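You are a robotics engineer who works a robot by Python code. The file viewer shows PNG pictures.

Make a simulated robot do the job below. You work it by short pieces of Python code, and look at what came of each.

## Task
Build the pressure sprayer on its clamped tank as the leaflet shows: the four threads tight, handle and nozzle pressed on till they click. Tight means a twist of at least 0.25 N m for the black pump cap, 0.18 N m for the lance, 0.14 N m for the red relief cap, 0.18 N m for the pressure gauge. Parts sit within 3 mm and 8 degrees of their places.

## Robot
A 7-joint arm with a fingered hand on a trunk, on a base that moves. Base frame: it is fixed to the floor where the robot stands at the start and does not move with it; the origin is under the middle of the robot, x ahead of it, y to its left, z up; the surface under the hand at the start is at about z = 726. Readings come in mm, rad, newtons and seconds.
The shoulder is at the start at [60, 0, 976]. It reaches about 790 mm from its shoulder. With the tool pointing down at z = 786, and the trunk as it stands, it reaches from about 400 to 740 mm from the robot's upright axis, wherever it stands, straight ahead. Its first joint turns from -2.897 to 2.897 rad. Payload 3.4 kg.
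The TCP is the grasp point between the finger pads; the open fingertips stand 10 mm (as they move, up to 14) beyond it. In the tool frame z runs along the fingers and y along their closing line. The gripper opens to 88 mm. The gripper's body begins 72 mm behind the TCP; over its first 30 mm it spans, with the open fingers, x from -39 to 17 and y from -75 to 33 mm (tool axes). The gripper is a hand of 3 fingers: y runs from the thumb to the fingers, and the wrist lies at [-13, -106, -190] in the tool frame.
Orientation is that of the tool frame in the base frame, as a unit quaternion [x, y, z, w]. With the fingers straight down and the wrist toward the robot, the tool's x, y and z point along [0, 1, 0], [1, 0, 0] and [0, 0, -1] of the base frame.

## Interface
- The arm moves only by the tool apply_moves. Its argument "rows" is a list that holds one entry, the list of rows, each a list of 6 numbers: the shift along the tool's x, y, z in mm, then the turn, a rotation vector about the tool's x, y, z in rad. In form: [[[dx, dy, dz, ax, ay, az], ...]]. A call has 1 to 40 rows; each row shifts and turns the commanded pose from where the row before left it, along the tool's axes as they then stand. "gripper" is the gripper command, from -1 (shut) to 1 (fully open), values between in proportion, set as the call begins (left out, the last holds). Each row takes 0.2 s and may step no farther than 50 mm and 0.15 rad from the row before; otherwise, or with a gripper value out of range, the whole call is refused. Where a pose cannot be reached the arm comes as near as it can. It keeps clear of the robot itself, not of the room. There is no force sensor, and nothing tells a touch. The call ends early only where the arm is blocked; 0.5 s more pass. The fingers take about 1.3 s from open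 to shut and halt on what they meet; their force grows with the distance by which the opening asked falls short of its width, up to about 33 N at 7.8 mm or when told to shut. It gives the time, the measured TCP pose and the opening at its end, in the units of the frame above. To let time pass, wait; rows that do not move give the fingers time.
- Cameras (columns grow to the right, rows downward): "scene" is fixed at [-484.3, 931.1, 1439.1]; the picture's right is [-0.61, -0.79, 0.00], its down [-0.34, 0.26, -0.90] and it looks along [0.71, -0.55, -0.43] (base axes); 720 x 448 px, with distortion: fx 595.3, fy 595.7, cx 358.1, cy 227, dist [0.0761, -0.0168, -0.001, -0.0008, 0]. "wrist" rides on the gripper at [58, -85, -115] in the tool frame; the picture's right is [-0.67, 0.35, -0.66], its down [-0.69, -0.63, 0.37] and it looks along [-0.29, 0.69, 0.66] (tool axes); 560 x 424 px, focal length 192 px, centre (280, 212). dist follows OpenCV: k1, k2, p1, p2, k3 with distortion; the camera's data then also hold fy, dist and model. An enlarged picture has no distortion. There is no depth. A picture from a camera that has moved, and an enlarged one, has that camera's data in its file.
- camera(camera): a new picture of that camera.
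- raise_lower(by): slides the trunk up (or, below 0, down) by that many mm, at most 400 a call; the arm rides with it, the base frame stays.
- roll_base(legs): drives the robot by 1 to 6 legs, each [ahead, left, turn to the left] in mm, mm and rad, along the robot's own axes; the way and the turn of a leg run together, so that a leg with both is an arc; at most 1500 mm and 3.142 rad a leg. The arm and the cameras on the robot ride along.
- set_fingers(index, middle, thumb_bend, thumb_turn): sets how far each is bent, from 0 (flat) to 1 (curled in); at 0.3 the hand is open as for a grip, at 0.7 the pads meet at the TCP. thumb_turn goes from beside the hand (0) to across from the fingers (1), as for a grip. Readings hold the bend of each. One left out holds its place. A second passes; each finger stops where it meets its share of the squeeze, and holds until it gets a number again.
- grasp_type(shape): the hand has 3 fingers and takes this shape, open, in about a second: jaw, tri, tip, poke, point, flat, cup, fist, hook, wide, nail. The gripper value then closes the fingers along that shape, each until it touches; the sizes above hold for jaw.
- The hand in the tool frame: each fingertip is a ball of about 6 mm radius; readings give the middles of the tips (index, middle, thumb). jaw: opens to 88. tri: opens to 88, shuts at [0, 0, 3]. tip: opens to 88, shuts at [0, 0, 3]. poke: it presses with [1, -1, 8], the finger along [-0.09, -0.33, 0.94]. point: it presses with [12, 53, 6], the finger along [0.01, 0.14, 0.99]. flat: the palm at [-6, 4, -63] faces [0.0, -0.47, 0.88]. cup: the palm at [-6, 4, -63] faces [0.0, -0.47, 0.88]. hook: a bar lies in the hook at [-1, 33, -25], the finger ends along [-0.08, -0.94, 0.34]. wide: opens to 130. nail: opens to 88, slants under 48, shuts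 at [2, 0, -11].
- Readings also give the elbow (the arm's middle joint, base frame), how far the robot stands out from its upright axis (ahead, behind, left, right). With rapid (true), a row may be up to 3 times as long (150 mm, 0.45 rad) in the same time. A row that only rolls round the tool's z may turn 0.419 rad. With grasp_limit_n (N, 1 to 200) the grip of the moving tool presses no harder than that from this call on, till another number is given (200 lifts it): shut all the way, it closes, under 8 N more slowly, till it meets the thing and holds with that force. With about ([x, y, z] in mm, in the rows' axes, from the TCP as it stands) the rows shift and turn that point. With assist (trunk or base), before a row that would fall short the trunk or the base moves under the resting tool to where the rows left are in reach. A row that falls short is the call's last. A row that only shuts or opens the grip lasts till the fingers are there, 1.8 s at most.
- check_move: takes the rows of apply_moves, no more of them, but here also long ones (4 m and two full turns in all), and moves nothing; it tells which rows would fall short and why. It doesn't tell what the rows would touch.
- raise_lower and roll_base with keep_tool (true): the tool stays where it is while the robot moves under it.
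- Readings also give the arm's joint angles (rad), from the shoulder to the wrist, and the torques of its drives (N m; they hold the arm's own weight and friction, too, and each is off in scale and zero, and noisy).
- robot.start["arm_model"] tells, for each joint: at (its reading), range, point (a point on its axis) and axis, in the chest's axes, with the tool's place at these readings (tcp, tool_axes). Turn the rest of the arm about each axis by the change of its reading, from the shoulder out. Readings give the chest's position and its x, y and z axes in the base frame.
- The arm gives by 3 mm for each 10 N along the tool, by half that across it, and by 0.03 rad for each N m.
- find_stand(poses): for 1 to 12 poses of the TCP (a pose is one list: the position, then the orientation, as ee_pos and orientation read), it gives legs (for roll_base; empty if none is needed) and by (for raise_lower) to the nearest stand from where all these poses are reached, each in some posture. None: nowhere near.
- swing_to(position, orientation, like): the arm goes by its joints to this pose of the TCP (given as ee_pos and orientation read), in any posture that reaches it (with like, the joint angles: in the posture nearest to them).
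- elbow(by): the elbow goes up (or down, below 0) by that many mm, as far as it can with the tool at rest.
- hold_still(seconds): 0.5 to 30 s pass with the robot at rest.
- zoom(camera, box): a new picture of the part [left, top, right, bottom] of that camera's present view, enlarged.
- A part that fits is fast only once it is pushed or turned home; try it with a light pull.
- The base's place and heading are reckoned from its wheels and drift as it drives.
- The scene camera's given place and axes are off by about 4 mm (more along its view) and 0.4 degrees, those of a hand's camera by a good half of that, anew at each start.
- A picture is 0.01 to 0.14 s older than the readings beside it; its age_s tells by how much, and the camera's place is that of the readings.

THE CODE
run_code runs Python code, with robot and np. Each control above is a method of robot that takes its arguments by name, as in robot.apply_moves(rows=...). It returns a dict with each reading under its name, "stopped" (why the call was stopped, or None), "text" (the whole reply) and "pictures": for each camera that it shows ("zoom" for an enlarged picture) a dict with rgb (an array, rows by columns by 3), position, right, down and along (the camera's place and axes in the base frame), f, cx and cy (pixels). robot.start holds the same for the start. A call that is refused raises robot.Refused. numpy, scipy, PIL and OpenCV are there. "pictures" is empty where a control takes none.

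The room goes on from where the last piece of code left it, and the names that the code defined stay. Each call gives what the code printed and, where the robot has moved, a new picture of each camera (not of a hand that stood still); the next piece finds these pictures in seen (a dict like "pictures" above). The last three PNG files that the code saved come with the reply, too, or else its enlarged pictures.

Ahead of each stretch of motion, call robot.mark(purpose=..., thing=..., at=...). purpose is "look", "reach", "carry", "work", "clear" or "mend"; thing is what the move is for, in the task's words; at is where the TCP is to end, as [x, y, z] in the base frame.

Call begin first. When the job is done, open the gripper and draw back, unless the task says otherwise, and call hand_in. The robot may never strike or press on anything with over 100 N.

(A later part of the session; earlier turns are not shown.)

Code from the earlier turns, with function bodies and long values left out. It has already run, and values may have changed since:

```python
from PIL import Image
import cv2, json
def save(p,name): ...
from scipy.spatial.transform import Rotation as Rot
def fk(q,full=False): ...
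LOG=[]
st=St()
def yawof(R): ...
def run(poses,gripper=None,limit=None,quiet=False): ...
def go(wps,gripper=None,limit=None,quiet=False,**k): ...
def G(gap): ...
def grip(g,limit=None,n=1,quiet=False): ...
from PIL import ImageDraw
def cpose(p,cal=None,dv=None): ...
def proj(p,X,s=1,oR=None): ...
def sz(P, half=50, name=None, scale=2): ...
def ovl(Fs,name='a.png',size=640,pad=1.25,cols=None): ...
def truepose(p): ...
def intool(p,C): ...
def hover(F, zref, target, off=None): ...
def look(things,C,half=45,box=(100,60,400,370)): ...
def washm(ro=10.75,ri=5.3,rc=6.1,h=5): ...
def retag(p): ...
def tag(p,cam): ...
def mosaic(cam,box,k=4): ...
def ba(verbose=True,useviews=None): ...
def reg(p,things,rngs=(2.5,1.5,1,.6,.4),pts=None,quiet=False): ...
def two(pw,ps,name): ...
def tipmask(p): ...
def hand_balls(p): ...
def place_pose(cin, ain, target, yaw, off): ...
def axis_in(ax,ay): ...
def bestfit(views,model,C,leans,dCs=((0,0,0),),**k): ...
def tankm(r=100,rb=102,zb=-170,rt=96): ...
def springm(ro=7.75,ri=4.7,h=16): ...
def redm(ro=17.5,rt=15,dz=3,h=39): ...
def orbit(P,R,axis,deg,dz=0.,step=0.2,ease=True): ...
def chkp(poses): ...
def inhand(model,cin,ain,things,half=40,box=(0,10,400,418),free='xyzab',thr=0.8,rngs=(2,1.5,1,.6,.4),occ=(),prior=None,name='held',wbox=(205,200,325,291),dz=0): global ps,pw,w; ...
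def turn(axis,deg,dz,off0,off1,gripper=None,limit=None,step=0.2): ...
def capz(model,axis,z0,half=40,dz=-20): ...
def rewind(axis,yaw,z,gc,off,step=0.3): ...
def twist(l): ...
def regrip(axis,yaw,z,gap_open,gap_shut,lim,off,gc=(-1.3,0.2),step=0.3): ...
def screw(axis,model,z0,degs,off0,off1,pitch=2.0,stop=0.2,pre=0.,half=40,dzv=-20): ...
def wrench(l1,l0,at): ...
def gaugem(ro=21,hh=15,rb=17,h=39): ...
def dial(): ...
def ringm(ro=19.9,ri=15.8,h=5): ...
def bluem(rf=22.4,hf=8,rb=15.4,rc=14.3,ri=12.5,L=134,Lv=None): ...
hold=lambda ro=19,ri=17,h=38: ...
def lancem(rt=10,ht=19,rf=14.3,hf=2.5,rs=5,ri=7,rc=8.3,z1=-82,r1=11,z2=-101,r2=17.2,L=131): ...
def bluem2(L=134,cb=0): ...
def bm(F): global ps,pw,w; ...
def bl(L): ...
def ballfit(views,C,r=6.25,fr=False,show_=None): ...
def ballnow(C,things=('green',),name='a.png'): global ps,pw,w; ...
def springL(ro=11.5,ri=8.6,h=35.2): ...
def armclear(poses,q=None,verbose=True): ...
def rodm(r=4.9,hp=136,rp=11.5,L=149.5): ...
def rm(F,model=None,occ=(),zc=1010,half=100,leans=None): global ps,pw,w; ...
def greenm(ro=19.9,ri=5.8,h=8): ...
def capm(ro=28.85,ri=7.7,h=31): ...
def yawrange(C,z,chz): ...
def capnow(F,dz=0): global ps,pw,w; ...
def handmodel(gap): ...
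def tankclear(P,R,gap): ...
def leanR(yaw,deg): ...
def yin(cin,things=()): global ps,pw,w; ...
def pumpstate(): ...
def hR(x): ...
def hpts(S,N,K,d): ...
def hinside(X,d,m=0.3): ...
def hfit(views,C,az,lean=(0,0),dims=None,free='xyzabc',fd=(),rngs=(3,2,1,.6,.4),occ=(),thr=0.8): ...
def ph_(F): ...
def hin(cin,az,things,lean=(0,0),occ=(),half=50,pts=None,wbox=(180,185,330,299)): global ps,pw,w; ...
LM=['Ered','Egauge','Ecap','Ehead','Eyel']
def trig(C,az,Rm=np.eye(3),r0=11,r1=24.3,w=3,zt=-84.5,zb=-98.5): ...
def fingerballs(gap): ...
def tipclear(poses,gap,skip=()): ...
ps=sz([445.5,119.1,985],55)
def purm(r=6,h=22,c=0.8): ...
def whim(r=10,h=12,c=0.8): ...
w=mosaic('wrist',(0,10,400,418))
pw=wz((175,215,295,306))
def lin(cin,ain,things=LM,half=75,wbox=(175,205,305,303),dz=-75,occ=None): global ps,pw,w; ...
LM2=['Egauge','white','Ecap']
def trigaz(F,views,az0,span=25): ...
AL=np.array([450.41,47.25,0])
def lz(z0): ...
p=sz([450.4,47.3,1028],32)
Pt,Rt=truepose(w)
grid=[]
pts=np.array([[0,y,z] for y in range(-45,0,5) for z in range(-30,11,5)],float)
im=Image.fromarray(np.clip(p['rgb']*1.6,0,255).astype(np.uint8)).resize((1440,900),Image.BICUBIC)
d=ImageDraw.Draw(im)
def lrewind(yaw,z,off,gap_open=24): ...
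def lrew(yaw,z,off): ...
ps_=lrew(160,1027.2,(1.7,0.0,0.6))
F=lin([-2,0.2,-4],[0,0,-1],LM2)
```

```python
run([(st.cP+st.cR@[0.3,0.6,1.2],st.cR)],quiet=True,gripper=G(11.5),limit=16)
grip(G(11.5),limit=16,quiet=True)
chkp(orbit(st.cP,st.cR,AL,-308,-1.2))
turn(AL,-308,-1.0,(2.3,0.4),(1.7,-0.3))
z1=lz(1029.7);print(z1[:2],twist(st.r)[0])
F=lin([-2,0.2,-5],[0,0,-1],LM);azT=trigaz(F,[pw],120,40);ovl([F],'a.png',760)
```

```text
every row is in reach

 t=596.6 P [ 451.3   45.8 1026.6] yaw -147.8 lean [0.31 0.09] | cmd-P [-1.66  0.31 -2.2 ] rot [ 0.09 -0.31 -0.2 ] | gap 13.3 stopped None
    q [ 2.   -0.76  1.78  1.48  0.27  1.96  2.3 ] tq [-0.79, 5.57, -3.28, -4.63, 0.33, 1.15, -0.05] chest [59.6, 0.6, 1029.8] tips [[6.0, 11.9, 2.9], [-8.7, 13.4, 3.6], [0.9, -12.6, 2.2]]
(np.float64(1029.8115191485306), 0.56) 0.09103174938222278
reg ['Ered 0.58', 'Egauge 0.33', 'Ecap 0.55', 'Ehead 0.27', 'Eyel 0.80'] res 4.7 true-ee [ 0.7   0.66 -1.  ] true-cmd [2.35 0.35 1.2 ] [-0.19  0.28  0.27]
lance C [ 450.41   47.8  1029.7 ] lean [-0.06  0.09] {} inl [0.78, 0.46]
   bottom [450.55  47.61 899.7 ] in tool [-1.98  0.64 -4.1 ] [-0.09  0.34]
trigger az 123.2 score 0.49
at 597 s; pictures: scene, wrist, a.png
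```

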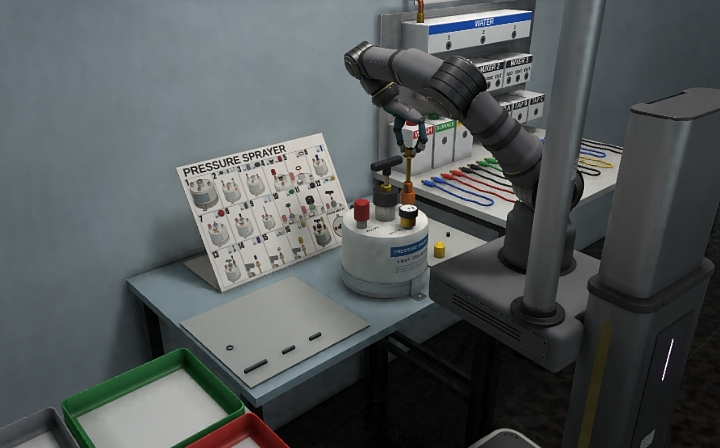

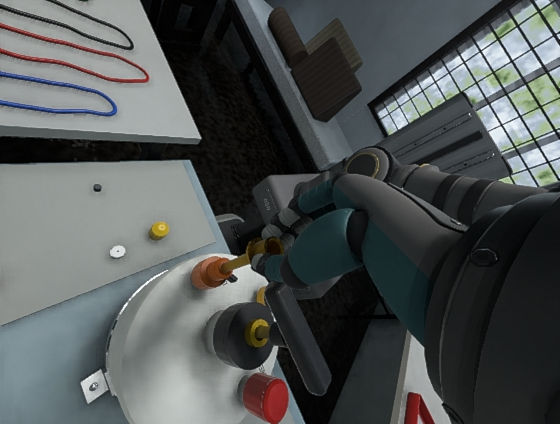

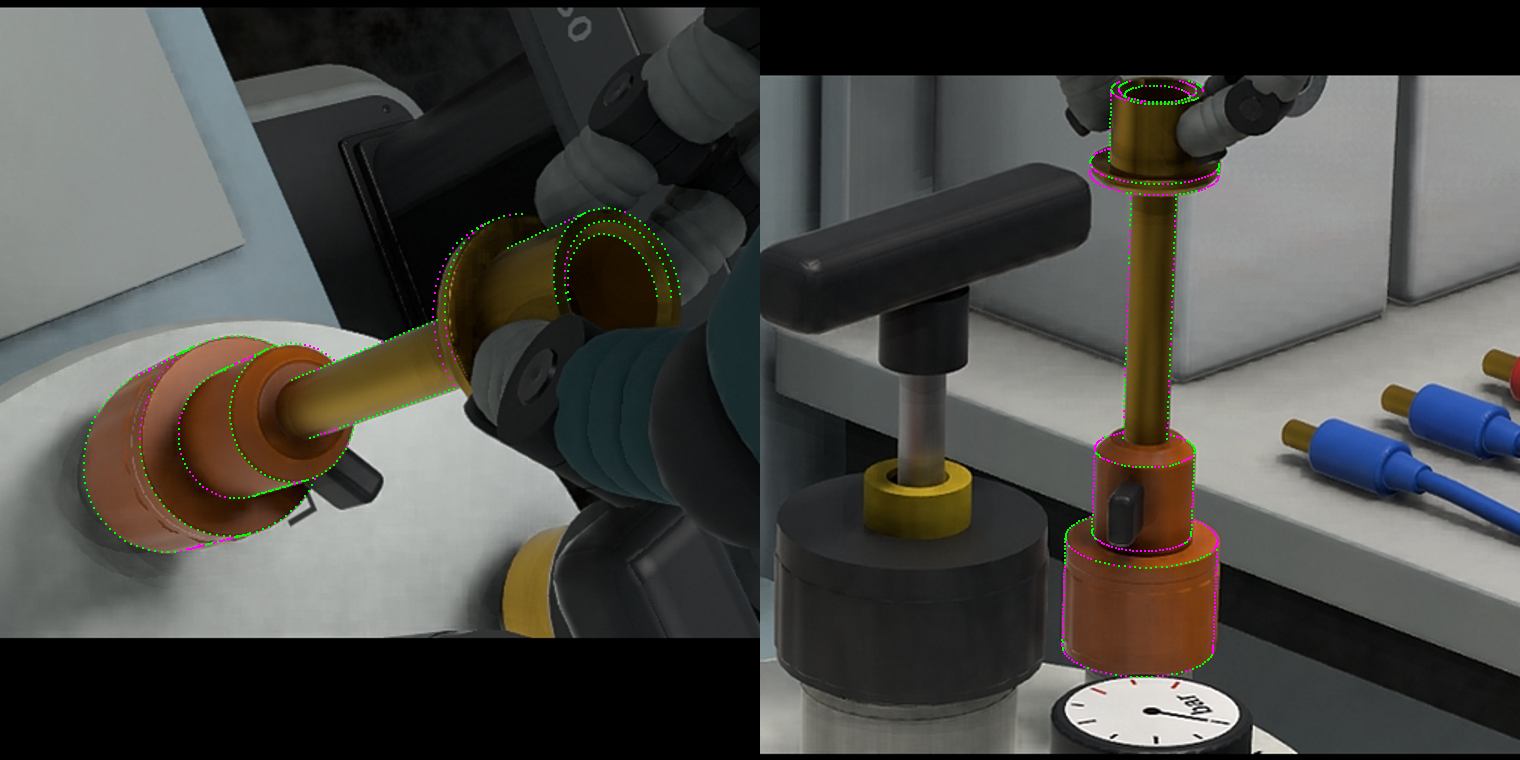

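```python
grip(G(24),quiet=True)
run(lrew(160,1025.4,(2.4,0.5,1.5)),quiet=True)
grip(G(11.5),limit=16)
turn(AL,-308,-1.2,(2.4,0.5),(2.0,0.0))
z1=lz(1028.1);print(z1[:2],twist(st.r)[0])
F=lin([-2,0.2,-5],[0,0,-1],LM);azT=trigaz(F,[ps],188,40);ovl([F],'a.png',760)
```

```text
t=604.0 P [ 450.4   44.5 1026. ] yaw 160.4 lean [ 0.32 -0.06] | cmd-P [-2.89  0.3  -2.1 ] rot [-0.06 -0.32 -0.37] | gap 15.8 stopped None
    q [-0.39  0.4  -0.45  1.45  0.35  1.95 -2.86] tq [-0.4, -5.95, -0.69, -4.87, 0.21, 0.64, 0.0] chest [59.2, 1.8, 1030.1] tips [[5.0, 10.8, 2.4], [-8.8, 13.1, 2.6], [1.3, -12.7, 2.2]]
 t=610.3 P [ 452.3   45.5 1025.1] yaw -147.6 lean [0.31 0.09] | cmd-P [-2.66  0.16 -2.4 ] rot [ 0.09 -0.31 -0.36] | gap 13.7 stopped None
    q [ 2.04 -0.68  1.89  1.48  0.21  1.93  2.37] tq [-0.24, 5.5, -3.59, -4.76, 0.03, 1.22, 0.0] chest [59.4, 1.8, 1030.3] tips [[5.7, 10.4, 3.0], [-10.0, 13.1, 3.0], [0.0, -12.6, 2.1]]
(np.float64(1028.041665790363), 0.47) 0.09533505317797328
reg ['Ered 0.51', 'Egauge 0.34', 'Ecap 0.55', 'Ehead 0.26', 'Eyel 0.78'] res 4.4 true-ee [-0.15 -0.17 -1.81] true-cmd [ 2.51 -0.33  0.59] [0.02 0.19 0.53]
lance C [ 450.07   47.82 1028.28] lean [-0.08 -0.12] {} inl [0.61, 0.45]
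   bottom [450.26  48.1  898.29] in tool [-3.22  0.43 -4.99] [-0.06  0.28]
trigger az 184.8 score 0.88
at 610 s; pictures: scene, wrist, a.png
```

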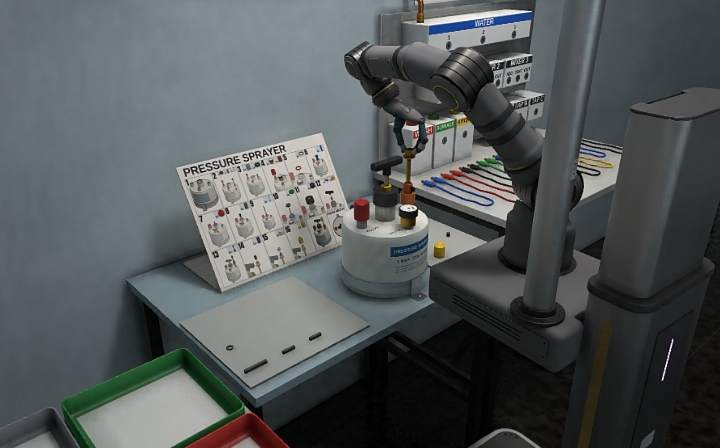

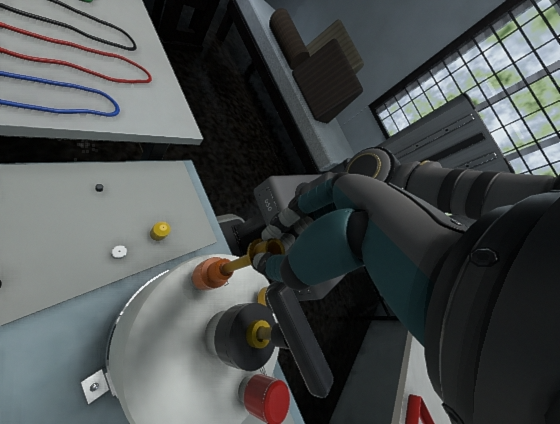

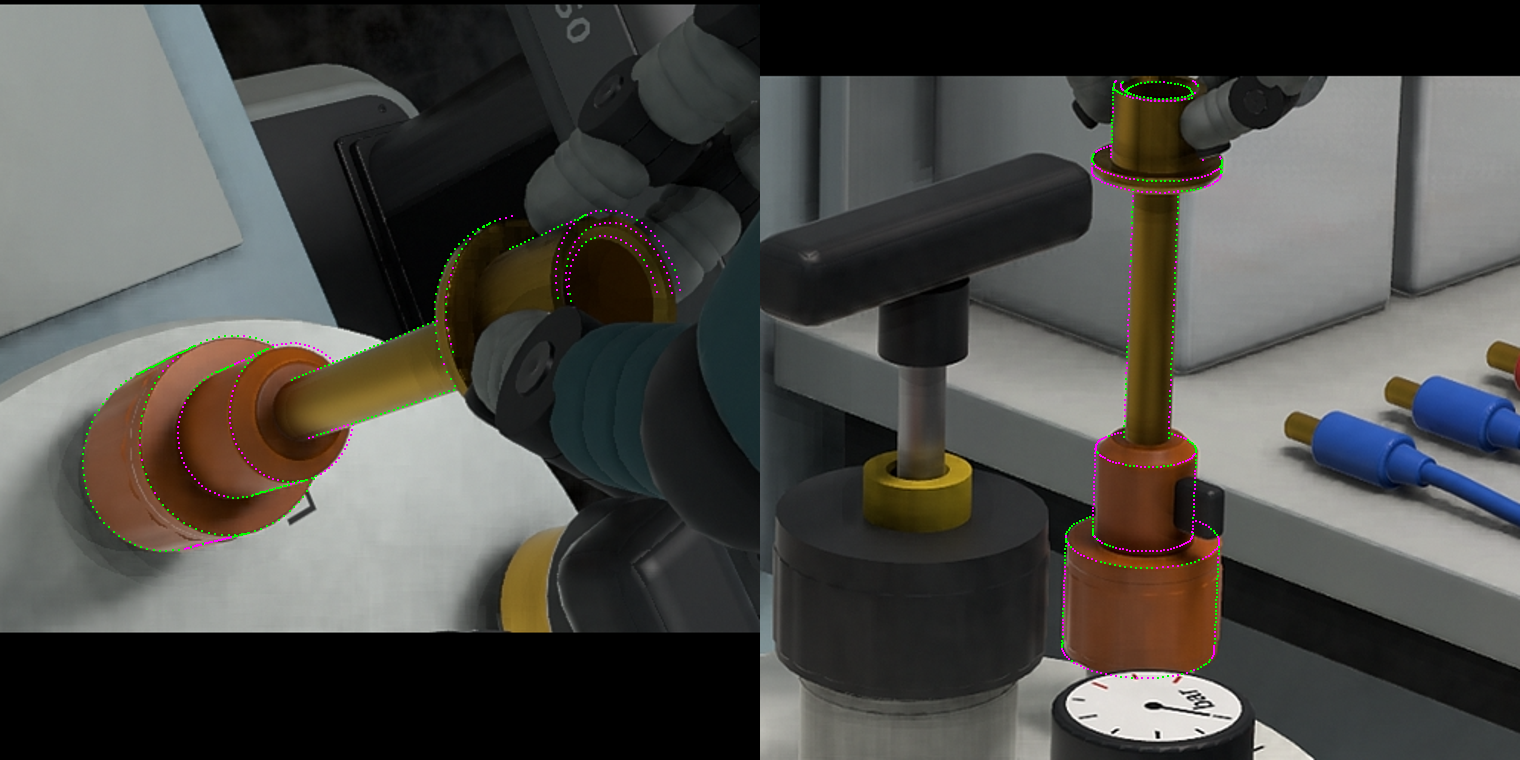

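```python
grip(G(24),quiet=True)
run(lrew(158,1023.8,(2.4,0.5,1.5)),quiet=True)
grip(G(9),limit=26)
turn(AL,-235,-0.6,(2.4,0.5),(2.2,0.2))
z1=lz(1026.8);print(z1[:2],twist(st.r)[0])
F=lin([-2,0.2,-5],[0,0,-1],LM);azT=trigaz(F,[pw],-45,40);ovl([F],'a.png',760)
```

```text
t=618.9 P [ 449.4   43.4 1024.8] yaw 158.1 lean [ 0.22 -0.13] | cmd-P [-1.95  1.42 -2.5 ] rot [-0.13 -0.22 -0.14] | gap 13.6 stopped None
    q [ 0.85  1.13  1.71  1.47 -0.51  2.01 -1.88] tq [-0.63, -6.04, 5.75, -1.51, 0.74, -0.12, 0.03] chest [59.6, -0.8, 1030.8] tips [[4.7, 10.6, 1.7], [-8.9, 12.9, 3.5], [1.4, -11.3, 2.2]]
 t=624.2 P [ 455.7   48.6 1024. ] yaw -76.7 lean [ 0.03 -0.23] | cmd-P [-5.59 -0.91 -2.3 ] rot [-0.23 -0.03 -0.33] | gap 13.2 stopped None
    q [ 1.69  0.03  2.16  1.95 -0.65  1.43  1.98] tq [0.31, 1.91, -0.3, -4.82, -0.12, 1.66, -0.06] chest [59.7, 0.1, 1030.9] tips [[5.3, 8.9, 1.9], [-10.2, 13.3, 2.8], [-0.4, -11.8, 2.1]]
(np.float64(1026.678521798349), 0.5) 0.1292232158140077
reg ['Egauge 0.54', 'Ecap 0.50', 'Ehead 0.23', 'Eyel 0.69'] res 7.4 true-ee [-0.96  0.69 -1.14] true-cmd [4.62 1.59 1.16] [ 0.12 -0.    0.5 ]
lance C [ 450.27   47.45 1026.81] lean [-0.07 -0.15] {} inl [0.72, 0.53]
   bottom [450.42  47.78 896.81] in tool [-4.77  0.73 -3.95] [-0.07  0.01]
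trigger az -46.8 score 0.50
at 624 s; pictures: scene, wrist, a.png
```

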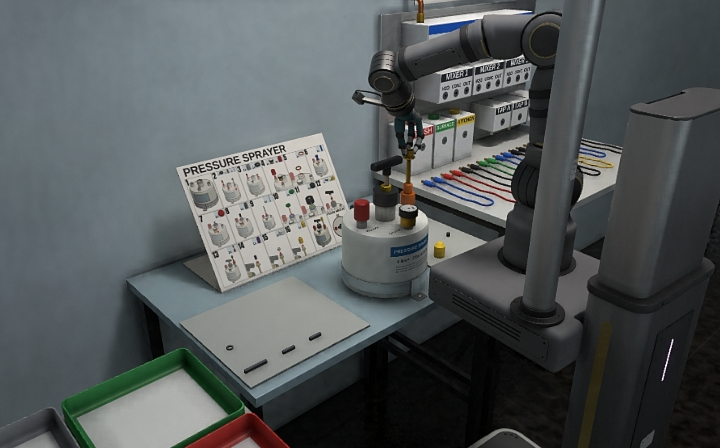

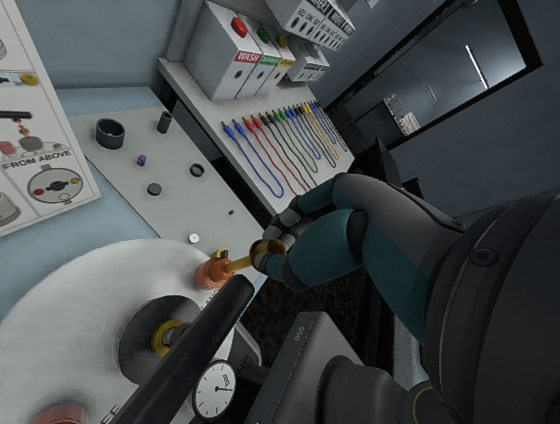

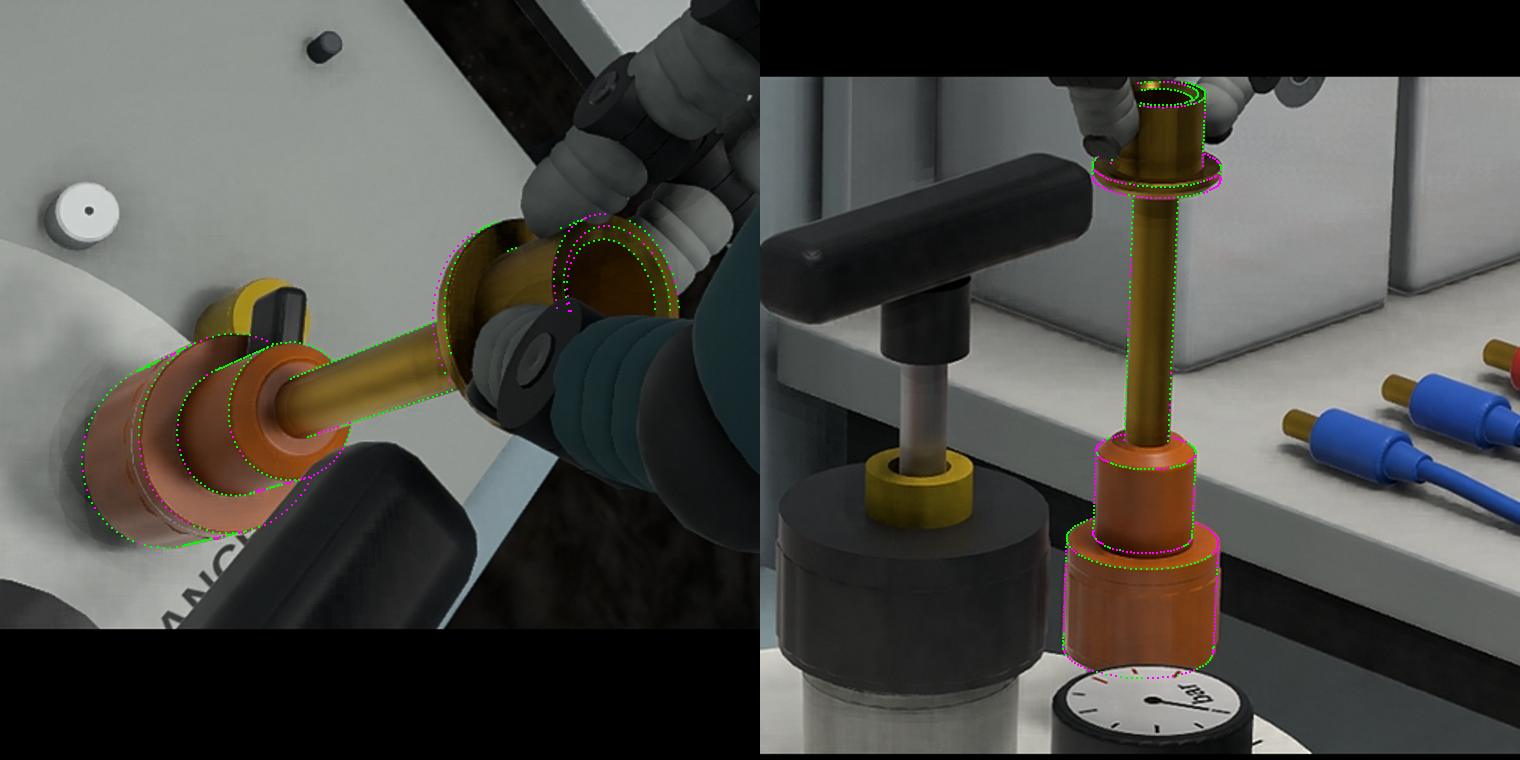

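```python
turn(AL,-25,-0.3,(2.2,0.2),(4.6,1.3),step=0.12)
print('twist',twist(st.r)[0])
F=lin([-2.5,0.2,-4],[0,0,-1],LM);azT=trigaz(F,[pw],-68,30);ovl([F],'a.png',760)
```

```text
t=625.9 P [ 454.    47.1 1022.7] yaw -101.5 lean [-0.13 -0.1 ] | cmd-P [-6.19 -1.37 -1.3 ] rot [-0.1   0.13 -0.52] | gap 13.5 stopped None
    q [ 1.78 -0.26  2.07  1.77 -0.34  1.56  2.1 ] tq [0.62, 3.42, -1.89, -2.43, 0.04, 3.61, -0.12] chest [61.9, 0.3, 1029.8] tips [[5.8, 9.4, 1.4], [-9.3, 13.3, 3.6], [-0.4, -11.8, 2.1]]
twist 0.27611199679422826
reg ['Egauge 0.29', 'Ecap 0.60', 'Ehead 0.28', 'Eyel 0.75'] res 2.4 true-ee [-0.18  0.32 -0.82] true-cmd [6.02 1.69 0.48] [0.06 0.02 0.5 ]
lance C [ 449.84   47.76 1026.87] lean [-0.16 -0.13] {} inl [0.59, 0.52]
   bottom [450.21  48.05 896.88] in tool [-3.98  0.45 -4.99] [-0.17  0.1 ]
trigger az -67.8 score 0.67
at 626 s; pictures: scene, wrist, a.png
```

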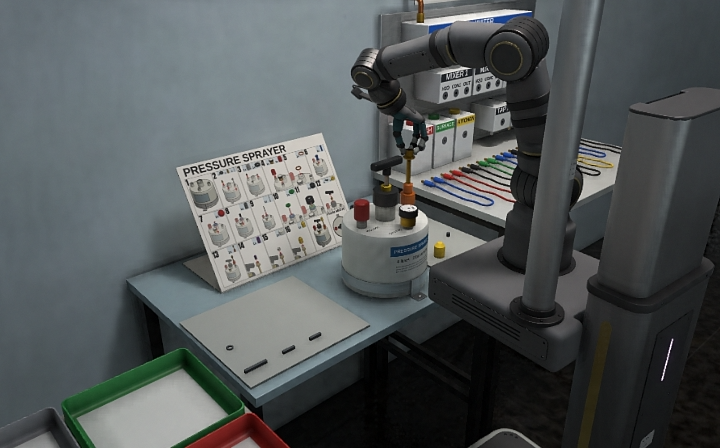

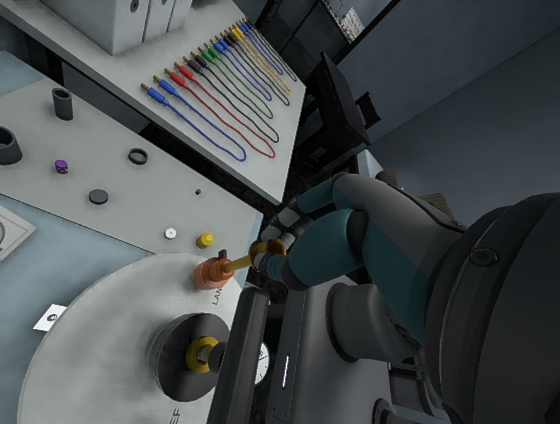

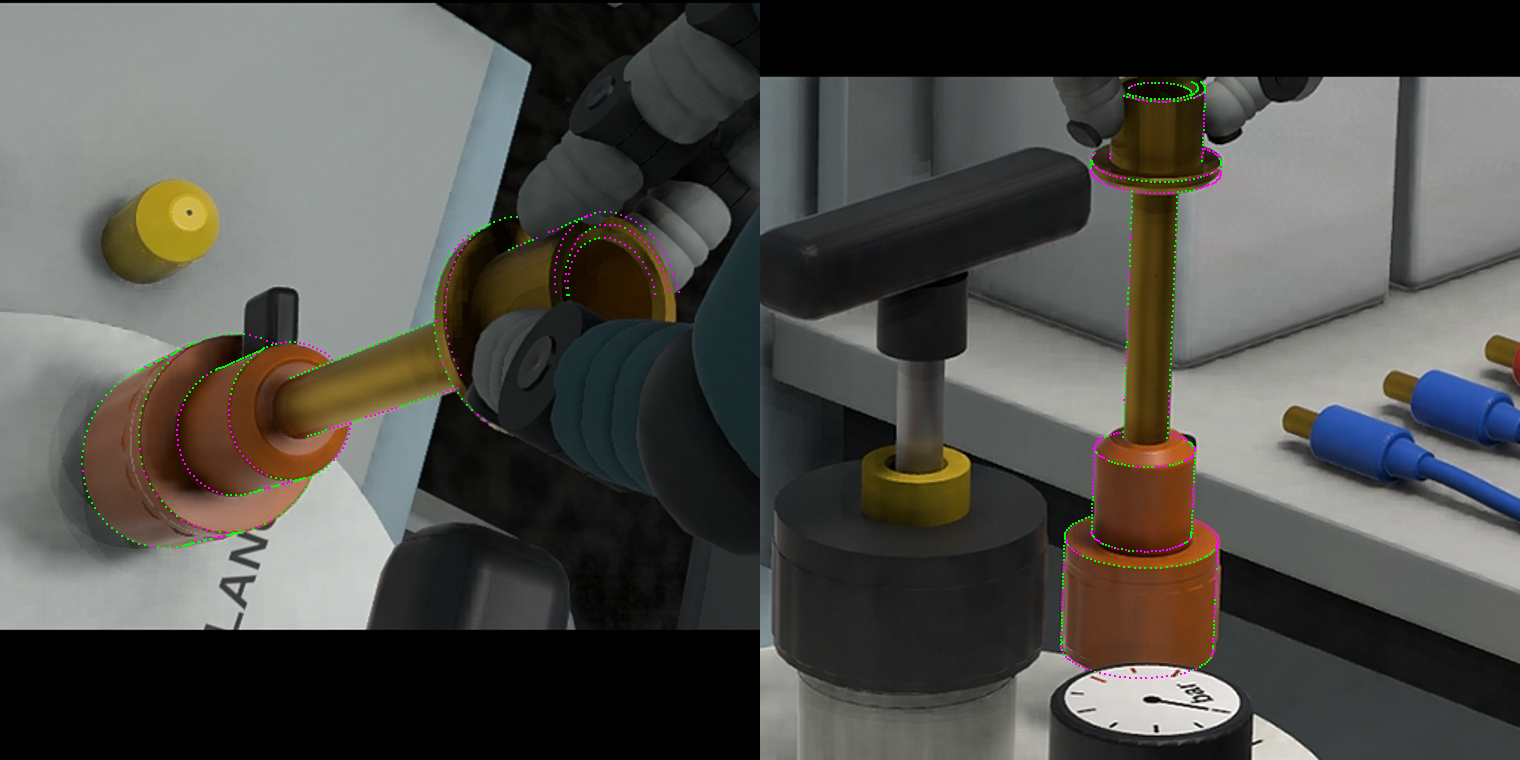

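```python
turn(AL,-20,0.0,(4.6,1.3),(2.3,0.6),step=0.1)
print('twist',twist(st.r))
F=lin([-3.5,0.2,-4.5],[0,0,-1],LM);azT=trigaz(F,[pw],-80,30);ovl([F],'a.png',760)
```

```text
t=627.7 P [ 454.7   44.  1022.6] yaw -121.7 lean [-0.16  0.28] | cmd-P [-4.79  1.76 -1.2 ] rot [ 0.28  0.16 -0.31] | gap 14.0 stopped None
    q [ 1.94 -0.43  2.07  1.62 -0.13  1.71  2.23] tq [-0.11, 4.94, -2.05, -2.99, 0.14, 2.77, -0.07] chest [61.4, -0.0, 1029.7] tips [[5.7, 8.3, 1.9], [-8.1, 13.4, 2.9], [-3.1, -12.4, 1.4]]
twist (np.float64(0.20273398764639952), array([-0.38,  2.41, -1.32]))
reg ['Egauge 0.17', 'Ecap 0.62', 'Ehead 0.33', 'Eyel 0.77'] res 4.0 true-ee [ 0.41  1.16 -0.66] true-cmd [ 5.2  -0.59  0.54] [-0.22  0.07  0.26]
lance C [ 450.34   47.45 1026.69] lean [ 0.09 -0.21] {} inl [0.59, 0.49]
   bottom [450.14  47.92 896.69] in tool [-5.26  0.58 -4.75] [0.24 0.35]
trigger az -75.5 score 0.88
at 628 s; pictures: scene, wrist, a.png
```

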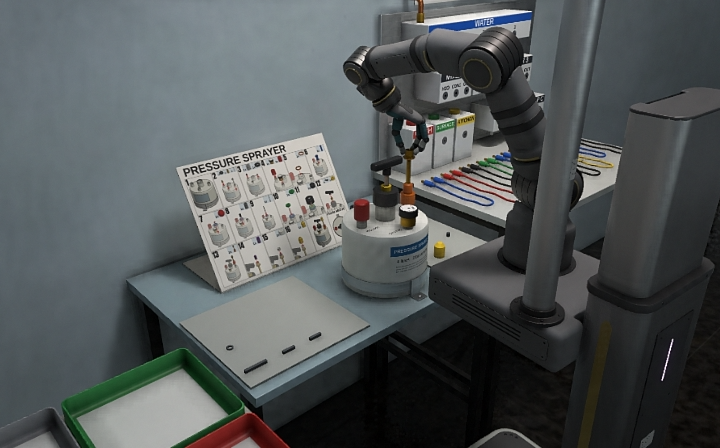

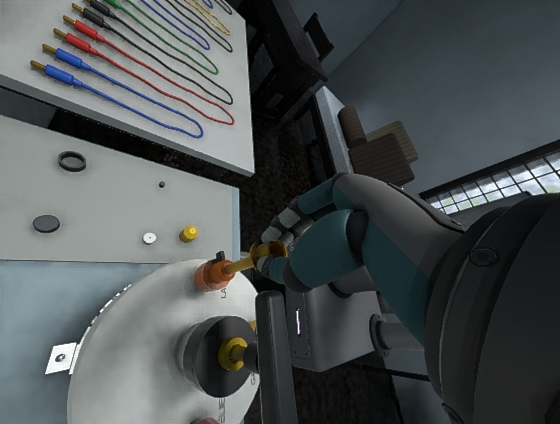

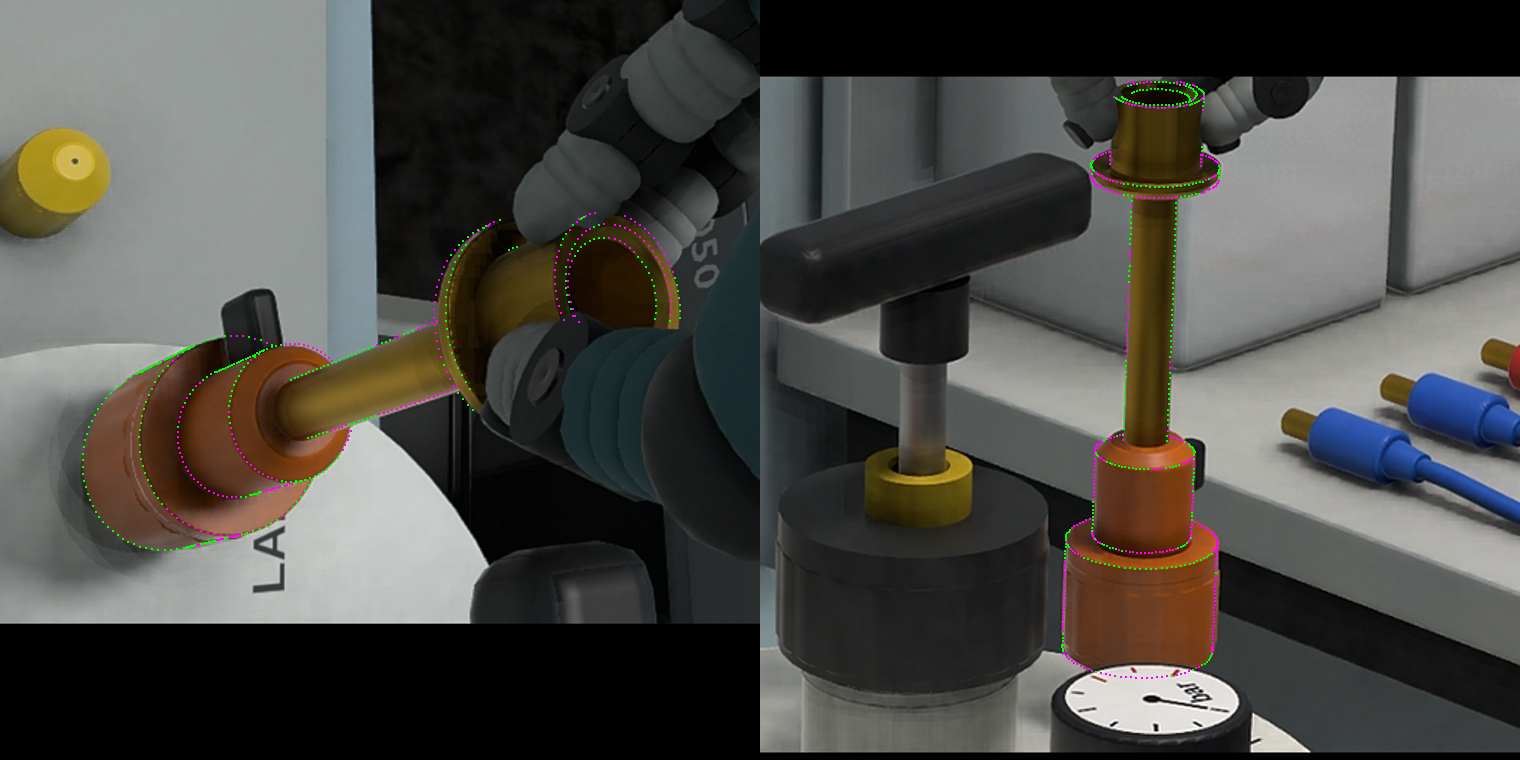

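```python
for i in range(4):
    r=robot.camera(camera='scene');print(r.get('time'),r.get('joint torques'))
for l in LOG:
    t=twist(l)[0];R_=Rot.from_quat(l['orientation']).as_matrix()
    if l['ee_pos'][2]>890 and 400<l['ee_pos'][0]+40<500 and (abs(t)>0.15 or l['time']>570) and abs(l['joint angles'][5])>0.35:
        print(l['time'],l['ee_pos'],'yaw %.0f'%yawof(R_),'tw %.2f'%t,'q6 %.2f'%l['joint angles'][5],l['joint torques'][4:],l['finger_gap'],[x[0] for x in l['fingertips']])
p,R_,pts,axs=fk(st.q,True);print('J7 axis in tool',R_.T@axs[6],'pt',R_.T@(pts[6]-p),R_.T@(pts[5]-p))
```

```text
None None
None None
None None
None None
207.2 [441.7, 196.9, 930.3] yaw -19 tw 0.41 q6 0.91 [-0.37, 2.97, -0.05] 27.1 [5.7, -8.9, 0.9]
289.1 [375.8, 117.4, 918.9] yaw -44 tw 0.17 q6 1.20 [-0.2, 0.38, 0.11] 37.4 [5.1, -10.1, -1.4]
299.2 [371.0, 116.1, 920.2] yaw 56 tw 0.31 q6 0.80 [-0.23, -1.34, 0.19] 32.1 [7.2, -9.6, -3.2]
477.2 [446.2, 118.4, 945.6] yaw -64 tw 0.25 q6 1.20 [-0.38, 1.22, 0.15] 50.3 [4.9, -8.6, -1.9]
478.3 [446.4, 118.2, 945.3] yaw -84 tw 0.38 q6 1.38 [-0.43, 0.74, 0.35] 50.4 [6.1, -8.6, -5.4]
570.3 [448.8, 45.6, 1051.9] yaw 117 tw -0.04 q6 1.68 [0.29, 0.3, 0.0] 14.7 [6.0, -9.6, 0.0]
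572.2 [448.6, 45.8, 1035.9] yaw 117 tw -0.03 q6 1.65 [0.29, 0.39, 0.02] 13.3 [5.0, -10.1, 0.0]
573.9 [449.1, 44.3, 1026.9] yaw 117 tw 0.03 q6 1.62 [0.15, -0.2, -0.01] 14.2 [5.0, -8.4, 0.2]
575.0 [448.9, 45.4, 1026.3] yaw 117 tw 0.04 q6 1.62 [-0.38, -0.9, -0.08] 13.5 [4.6, -9.8, -0.7]
579.2 [449.4, 48.4, 1024.4] yaw -14 tw 0.06 q6 0.64 [0.09, 0.03, 0.06] 15.4 [4.6, -8.7, -0.7]
582.7 [452.9, 44.3, 1024.3] yaw -145 tw 0.04 q6 1.95 [0.41, 0.06, -0.02] 14.3 [4.6, -8.7, 0.3]
584.4 [450.5, 46.7, 1020.7] yaw -145 tw 0.02 q6 1.95 [-0.23, 0.26, 0.02] 23.7 [4.9, -8.8, 0.3]
589.0 [449.7, 44.9, 1027.7] yaw 160 tw -0.08 q6 1.95 [-0.02, 0.59, -0.01] 25.1 [5.0, -8.4, 0.3]
589.8 [451.2, 45.5, 1027.1] yaw 160 tw -0.07 q6 1.95 [0.18, 0.69, -0.02] 15.7 [4.2, -9.2, 0.5]
590.2 [448.7, 45.0, 1026.6] yaw 160 tw -0.01 q6 1.95 [0.49, 0.56, -0.02] 15.3 [3.8, -10.1, 0.9]
596.6 [451.3, 45.8, 1026.6] yaw -148 tw 0.09 q6 1.96 [0.33, 1.15, -0.05] 13.3 [6.0, -8.7, 0.9]
598.2 [451.0, 47.1, 1027.6] yaw -147 tw -0.03 q6 1.95 [-0.31, 0.22, 0.0] 21.6 [4.5, -10.2, 0.8]
602.8 [450.0, 44.8, 1026.3] yaw 160 tw -0.05 q6 1.96 [-0.01, 0.65, 0.01] 21.6 [4.5, -10.2, 0.8]
604.0 [450.4, 44.5, 1026.0] yaw 160 tw -0.03 q6 1.95 [0.21, 0.64, 0.0] 15.8 [5.0, -8.8, 1.3]
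610.3 [452.3, 45.5, 1025.1] yaw -148 tw 0.10 q6 1.93 [0.03, 1.22, 0.0] 13.7 [5.7, -10.0, 0.0]
611.8 [452.6, 45.5, 1025.6] yaw -148 tw -0.02 q6 1.93 [-0.26, 0.37, 0.0] 22.9 [3.9, -9.6, -0.6]
617.4 [450.2, 44.1, 1024.2] yaw 158 tw 0.02 q6 2.01 [0.27, 0.2, 0.05] 23.4 [4.6, -8.8, -0.6]
618.9 [449.4, 43.4, 1024.8] yaw 158 tw 0.05 q6 2.01 [0.74, -0.12, 0.03] 13.6 [4.7, -8.9, 1.4]
624.2 [455.7, 48.6, 1024.0] yaw -77 tw 0.13 q6 1.43 [-0.12, 1.66, -0.06] 13.2 [5.3, -10.2, -0.4]
625.9 [454.0, 47.1, 1022.7] yaw -101 tw 0.28 q6 1.56 [0.04, 3.61, -0.12] 13.5 [5.8, -9.3, -0.4]
627.7 [454.7, 44.0, 1022.6] yaw -122 tw 0.20 q6 1.71 [0.14, 2.77, -0.07] 14.0 [5.7, -8.1, -3.1]
J7 axis in tool [0.  0.6 0.8] pt [ -12.67  -63.85 -133.88] [ -12.69 -105.96 -189.77]
at 628 s; pictures: none, as the robot has not moved
```

```python
grip(G(25));lo=LOG[-1];print('twist open',twist(st.r)[0])
ps_=rewind(AL,-55,1021.3,np.array([-1.9,0.3]),(2.8,0.4,0.6),0.14);run(ps_)
print('twist open',twist(st.r)[0]);lo2=LOG[-1]
F=lin([-2,0.2,-5.5],[0,0,-1],LM);azT=trigaz(F,[pw],-76,30);ovl([F],'a.png',760)
```

```text
t=629.9 P [ 450.4   45.3 1024.5] yaw -121.7 lean [0.28 0.16] | cmd-P [-0.49  0.46 -3.1 ] rot [ 0.16 -0.28 -0.31] | gap 24.1 stopped None
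    q [ 1.93 -0.43  2.07  1.62 -0.13  1.72  2.23] tq [-0.02, 4.93, -2.57, -4.68, -0.37, 0.44, -0.02] chest [59.6, 0.5, 1030.8] tips [[5.3, 17.2, 3.1], [-10.3, 18.0, 4.2], [0.2, -18.9, 3.5]]
twist open -0.03466565942805271
 t=632.6 P [ 452.4   46.8 1024.4] yaw -54.8 lean [-0. -0.] | cmd-P [-3.41  1.39 -3.7 ] rot [ 0.    0.   -0.17] | gap 24.1 stopped None
    q [ 1.65  0.31  2.23  2.11 -0.92  1.35  1.84] tq [0.35, 1.0, 1.54, -4.79, -0.41, -0.01, -0.02] chest [59.3, 0.1, 1030.9] tips [[5.3, 17.2, 3.1], [-10.3, 18.0, 4.2], [0.2, -18.9, 3.5]]
twist open -0.06400581437752803
reg ['Egauge 0.66', 'Ecap 0.28', 'Ehead 0.16', 'Eyel 0.22'] res 0.1 true-ee [-0.94  0.31 -1.06] true-cmd [ 2.46 -1.07  2.64] [-0.02 -0.    0.14]
lance C [ 449.98   47.85 1026.91] lean [-0.02  0.12] {} inl [0.5, 0.57]
   bottom [450.03  47.58 896.91] in tool [-0.79 -1.45 -3.58] [ 0.04 -0.09]
trigger az -105.8 score 0.83
at 633 s; pictures: scene, wrist, a.png
```

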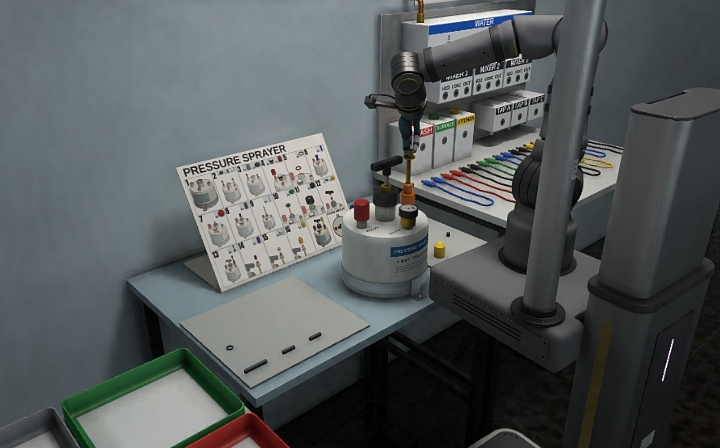

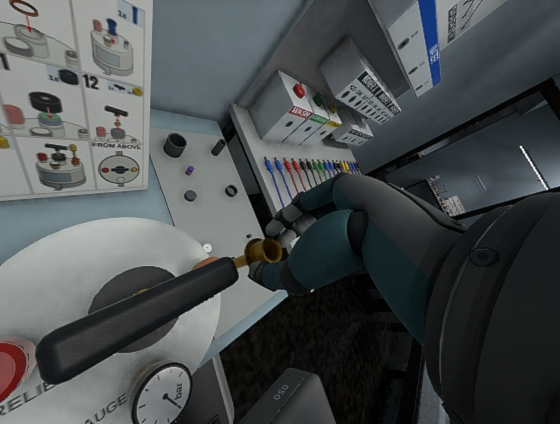

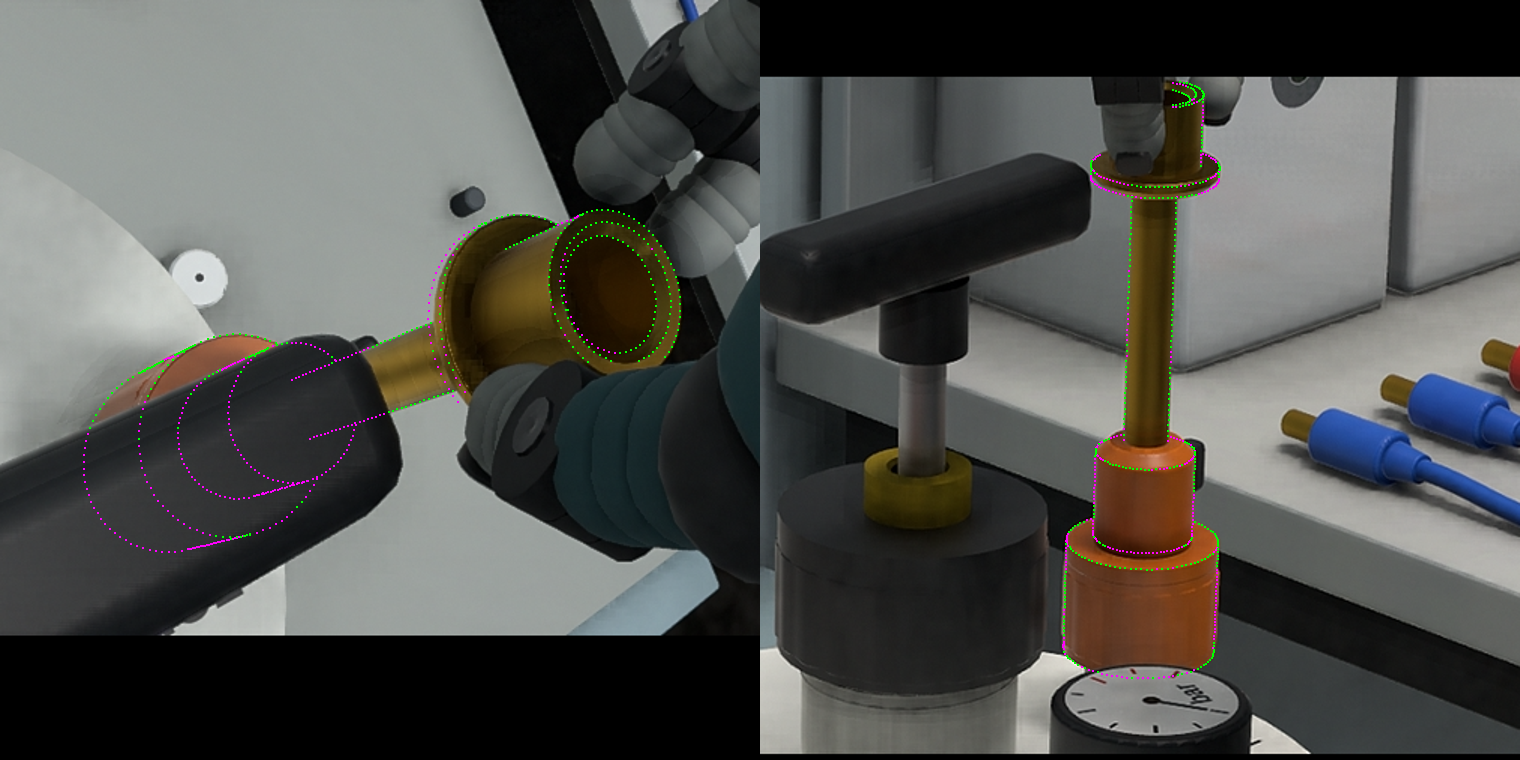

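```python
def trigscene(name=None):
    p=sz([450.4,47.3,935],22);im=p['rgb'].astype(float);best=[]
    ax=np.r_[450.35,47.4,1026.6]
    # outer edge of the trigger against the bright table behind it, and the neck's edge, along the picture's right
    rt=cpose(p)[1][:,0];s=np.arange(8,24,0.05);res=[]
    for dz in (-90,-92,-94):
        X=ax+[0,0,dz]+s[:,None]*rt+np.array([.726,-.688,0])*16;uv=proj(p,X).astype(np.float32)
        v=cv2.remap(im.astype(np.float32),uv[None,:,0],uv[None,:,1],cv2.INTER_LINEAR)[0].mean(1);res.append(v)
    v=np.mean(res,0);g=np.gradient(cv2.GaussianBlur(v[None].astype(np.float32),(0,0),4)[0]);e=s[g.argmax()]
    if name: save(p,name)
    return e
e0=trigscene('b.png');print('edge',e0)
P=st.cP+st.cR@np.array([0.5,-1.6,2.5])
go([(P,st.cR,3)],quiet=True)
grip(G(10),limit=40);lg=LOG[-1];print('twist gripped',twist(st.r)[0],'edge',trigscene())
turn(AL,-22,0,(2.5,-0.5),(2.5,-0.2),step=0.08)
print('twist',twist(st.r)[0],'edge',trigscene('c.png'))
F=lin([-2,0.2,-6],[0,0,-1],LM);azT=trigaz(F,[pw],-82,20);ovl([F],'a.png',760)
```

```text
edge 13.200000000000074
 t=634.5 P [ 450.3   48.9 1022.3] yaw -54.7 lean [-0. -0.] | cmd-P [-1.81  0.88 -4.1 ] rot [ 0.    0.   -0.28] | gap 13.8 stopped None
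    q [ 1.64  0.31  2.23  2.12 -0.92  1.35  1.85] tq [0.7, 0.73, 1.02, -5.13, -0.39, 0.84, 0.01] chest [59.8, 0.4, 1030.9] tips [[2.7, 12.6, 2.6], [-10.2, 11.2, 3.2], [-0.4, -12.2, 2.1]]
twist gripped 0.09052716435815353 edge 13.350000000000076
 t=636.4 P [ 452.2   48.3 1021.8] yaw -76.3 lean [0.1  0.13] | cmd-P [-2.99  0.82 -3.6 ] rot [ 0.13 -0.1  -0.67] | gap 13.9 stopped None
    q [ 1.62  0.04  2.1   1.96 -0.67  1.43  2.  ] tq [0.84, 1.55, -0.53, -5.37, -0.33, 1.03, 0.11] chest [59.7, 0.5, 1030.8] tips [[4.7, 12.0, 3.0], [-10.1, 13.1, 3.0], [-3.4, -12.9, 1.3]]
twist 0.21234719067752006 edge 14.050000000000086
reg ['Egauge 0.61', 'Ecap 0.45', 'Ehead 0.30', 'Eyel 0.67'] res 9.5 true-ee [-0.35  0.44 -0.95] true-cmd [ 2.64 -0.38  2.65] [-0.23  0.01  0.83]
lance C [ 450.01   47.86 1026.76] lean [-0.02  0.15] {} inl [0.7, 0.52]
   bottom [450.06  47.53 896.76] in tool [-2.    0.43 -5.91] [-0.05  0.08]
trigger az -78.0 score -0.00
at 636 s; pictures: scene, wrist, b.png, c.png, a.png
```

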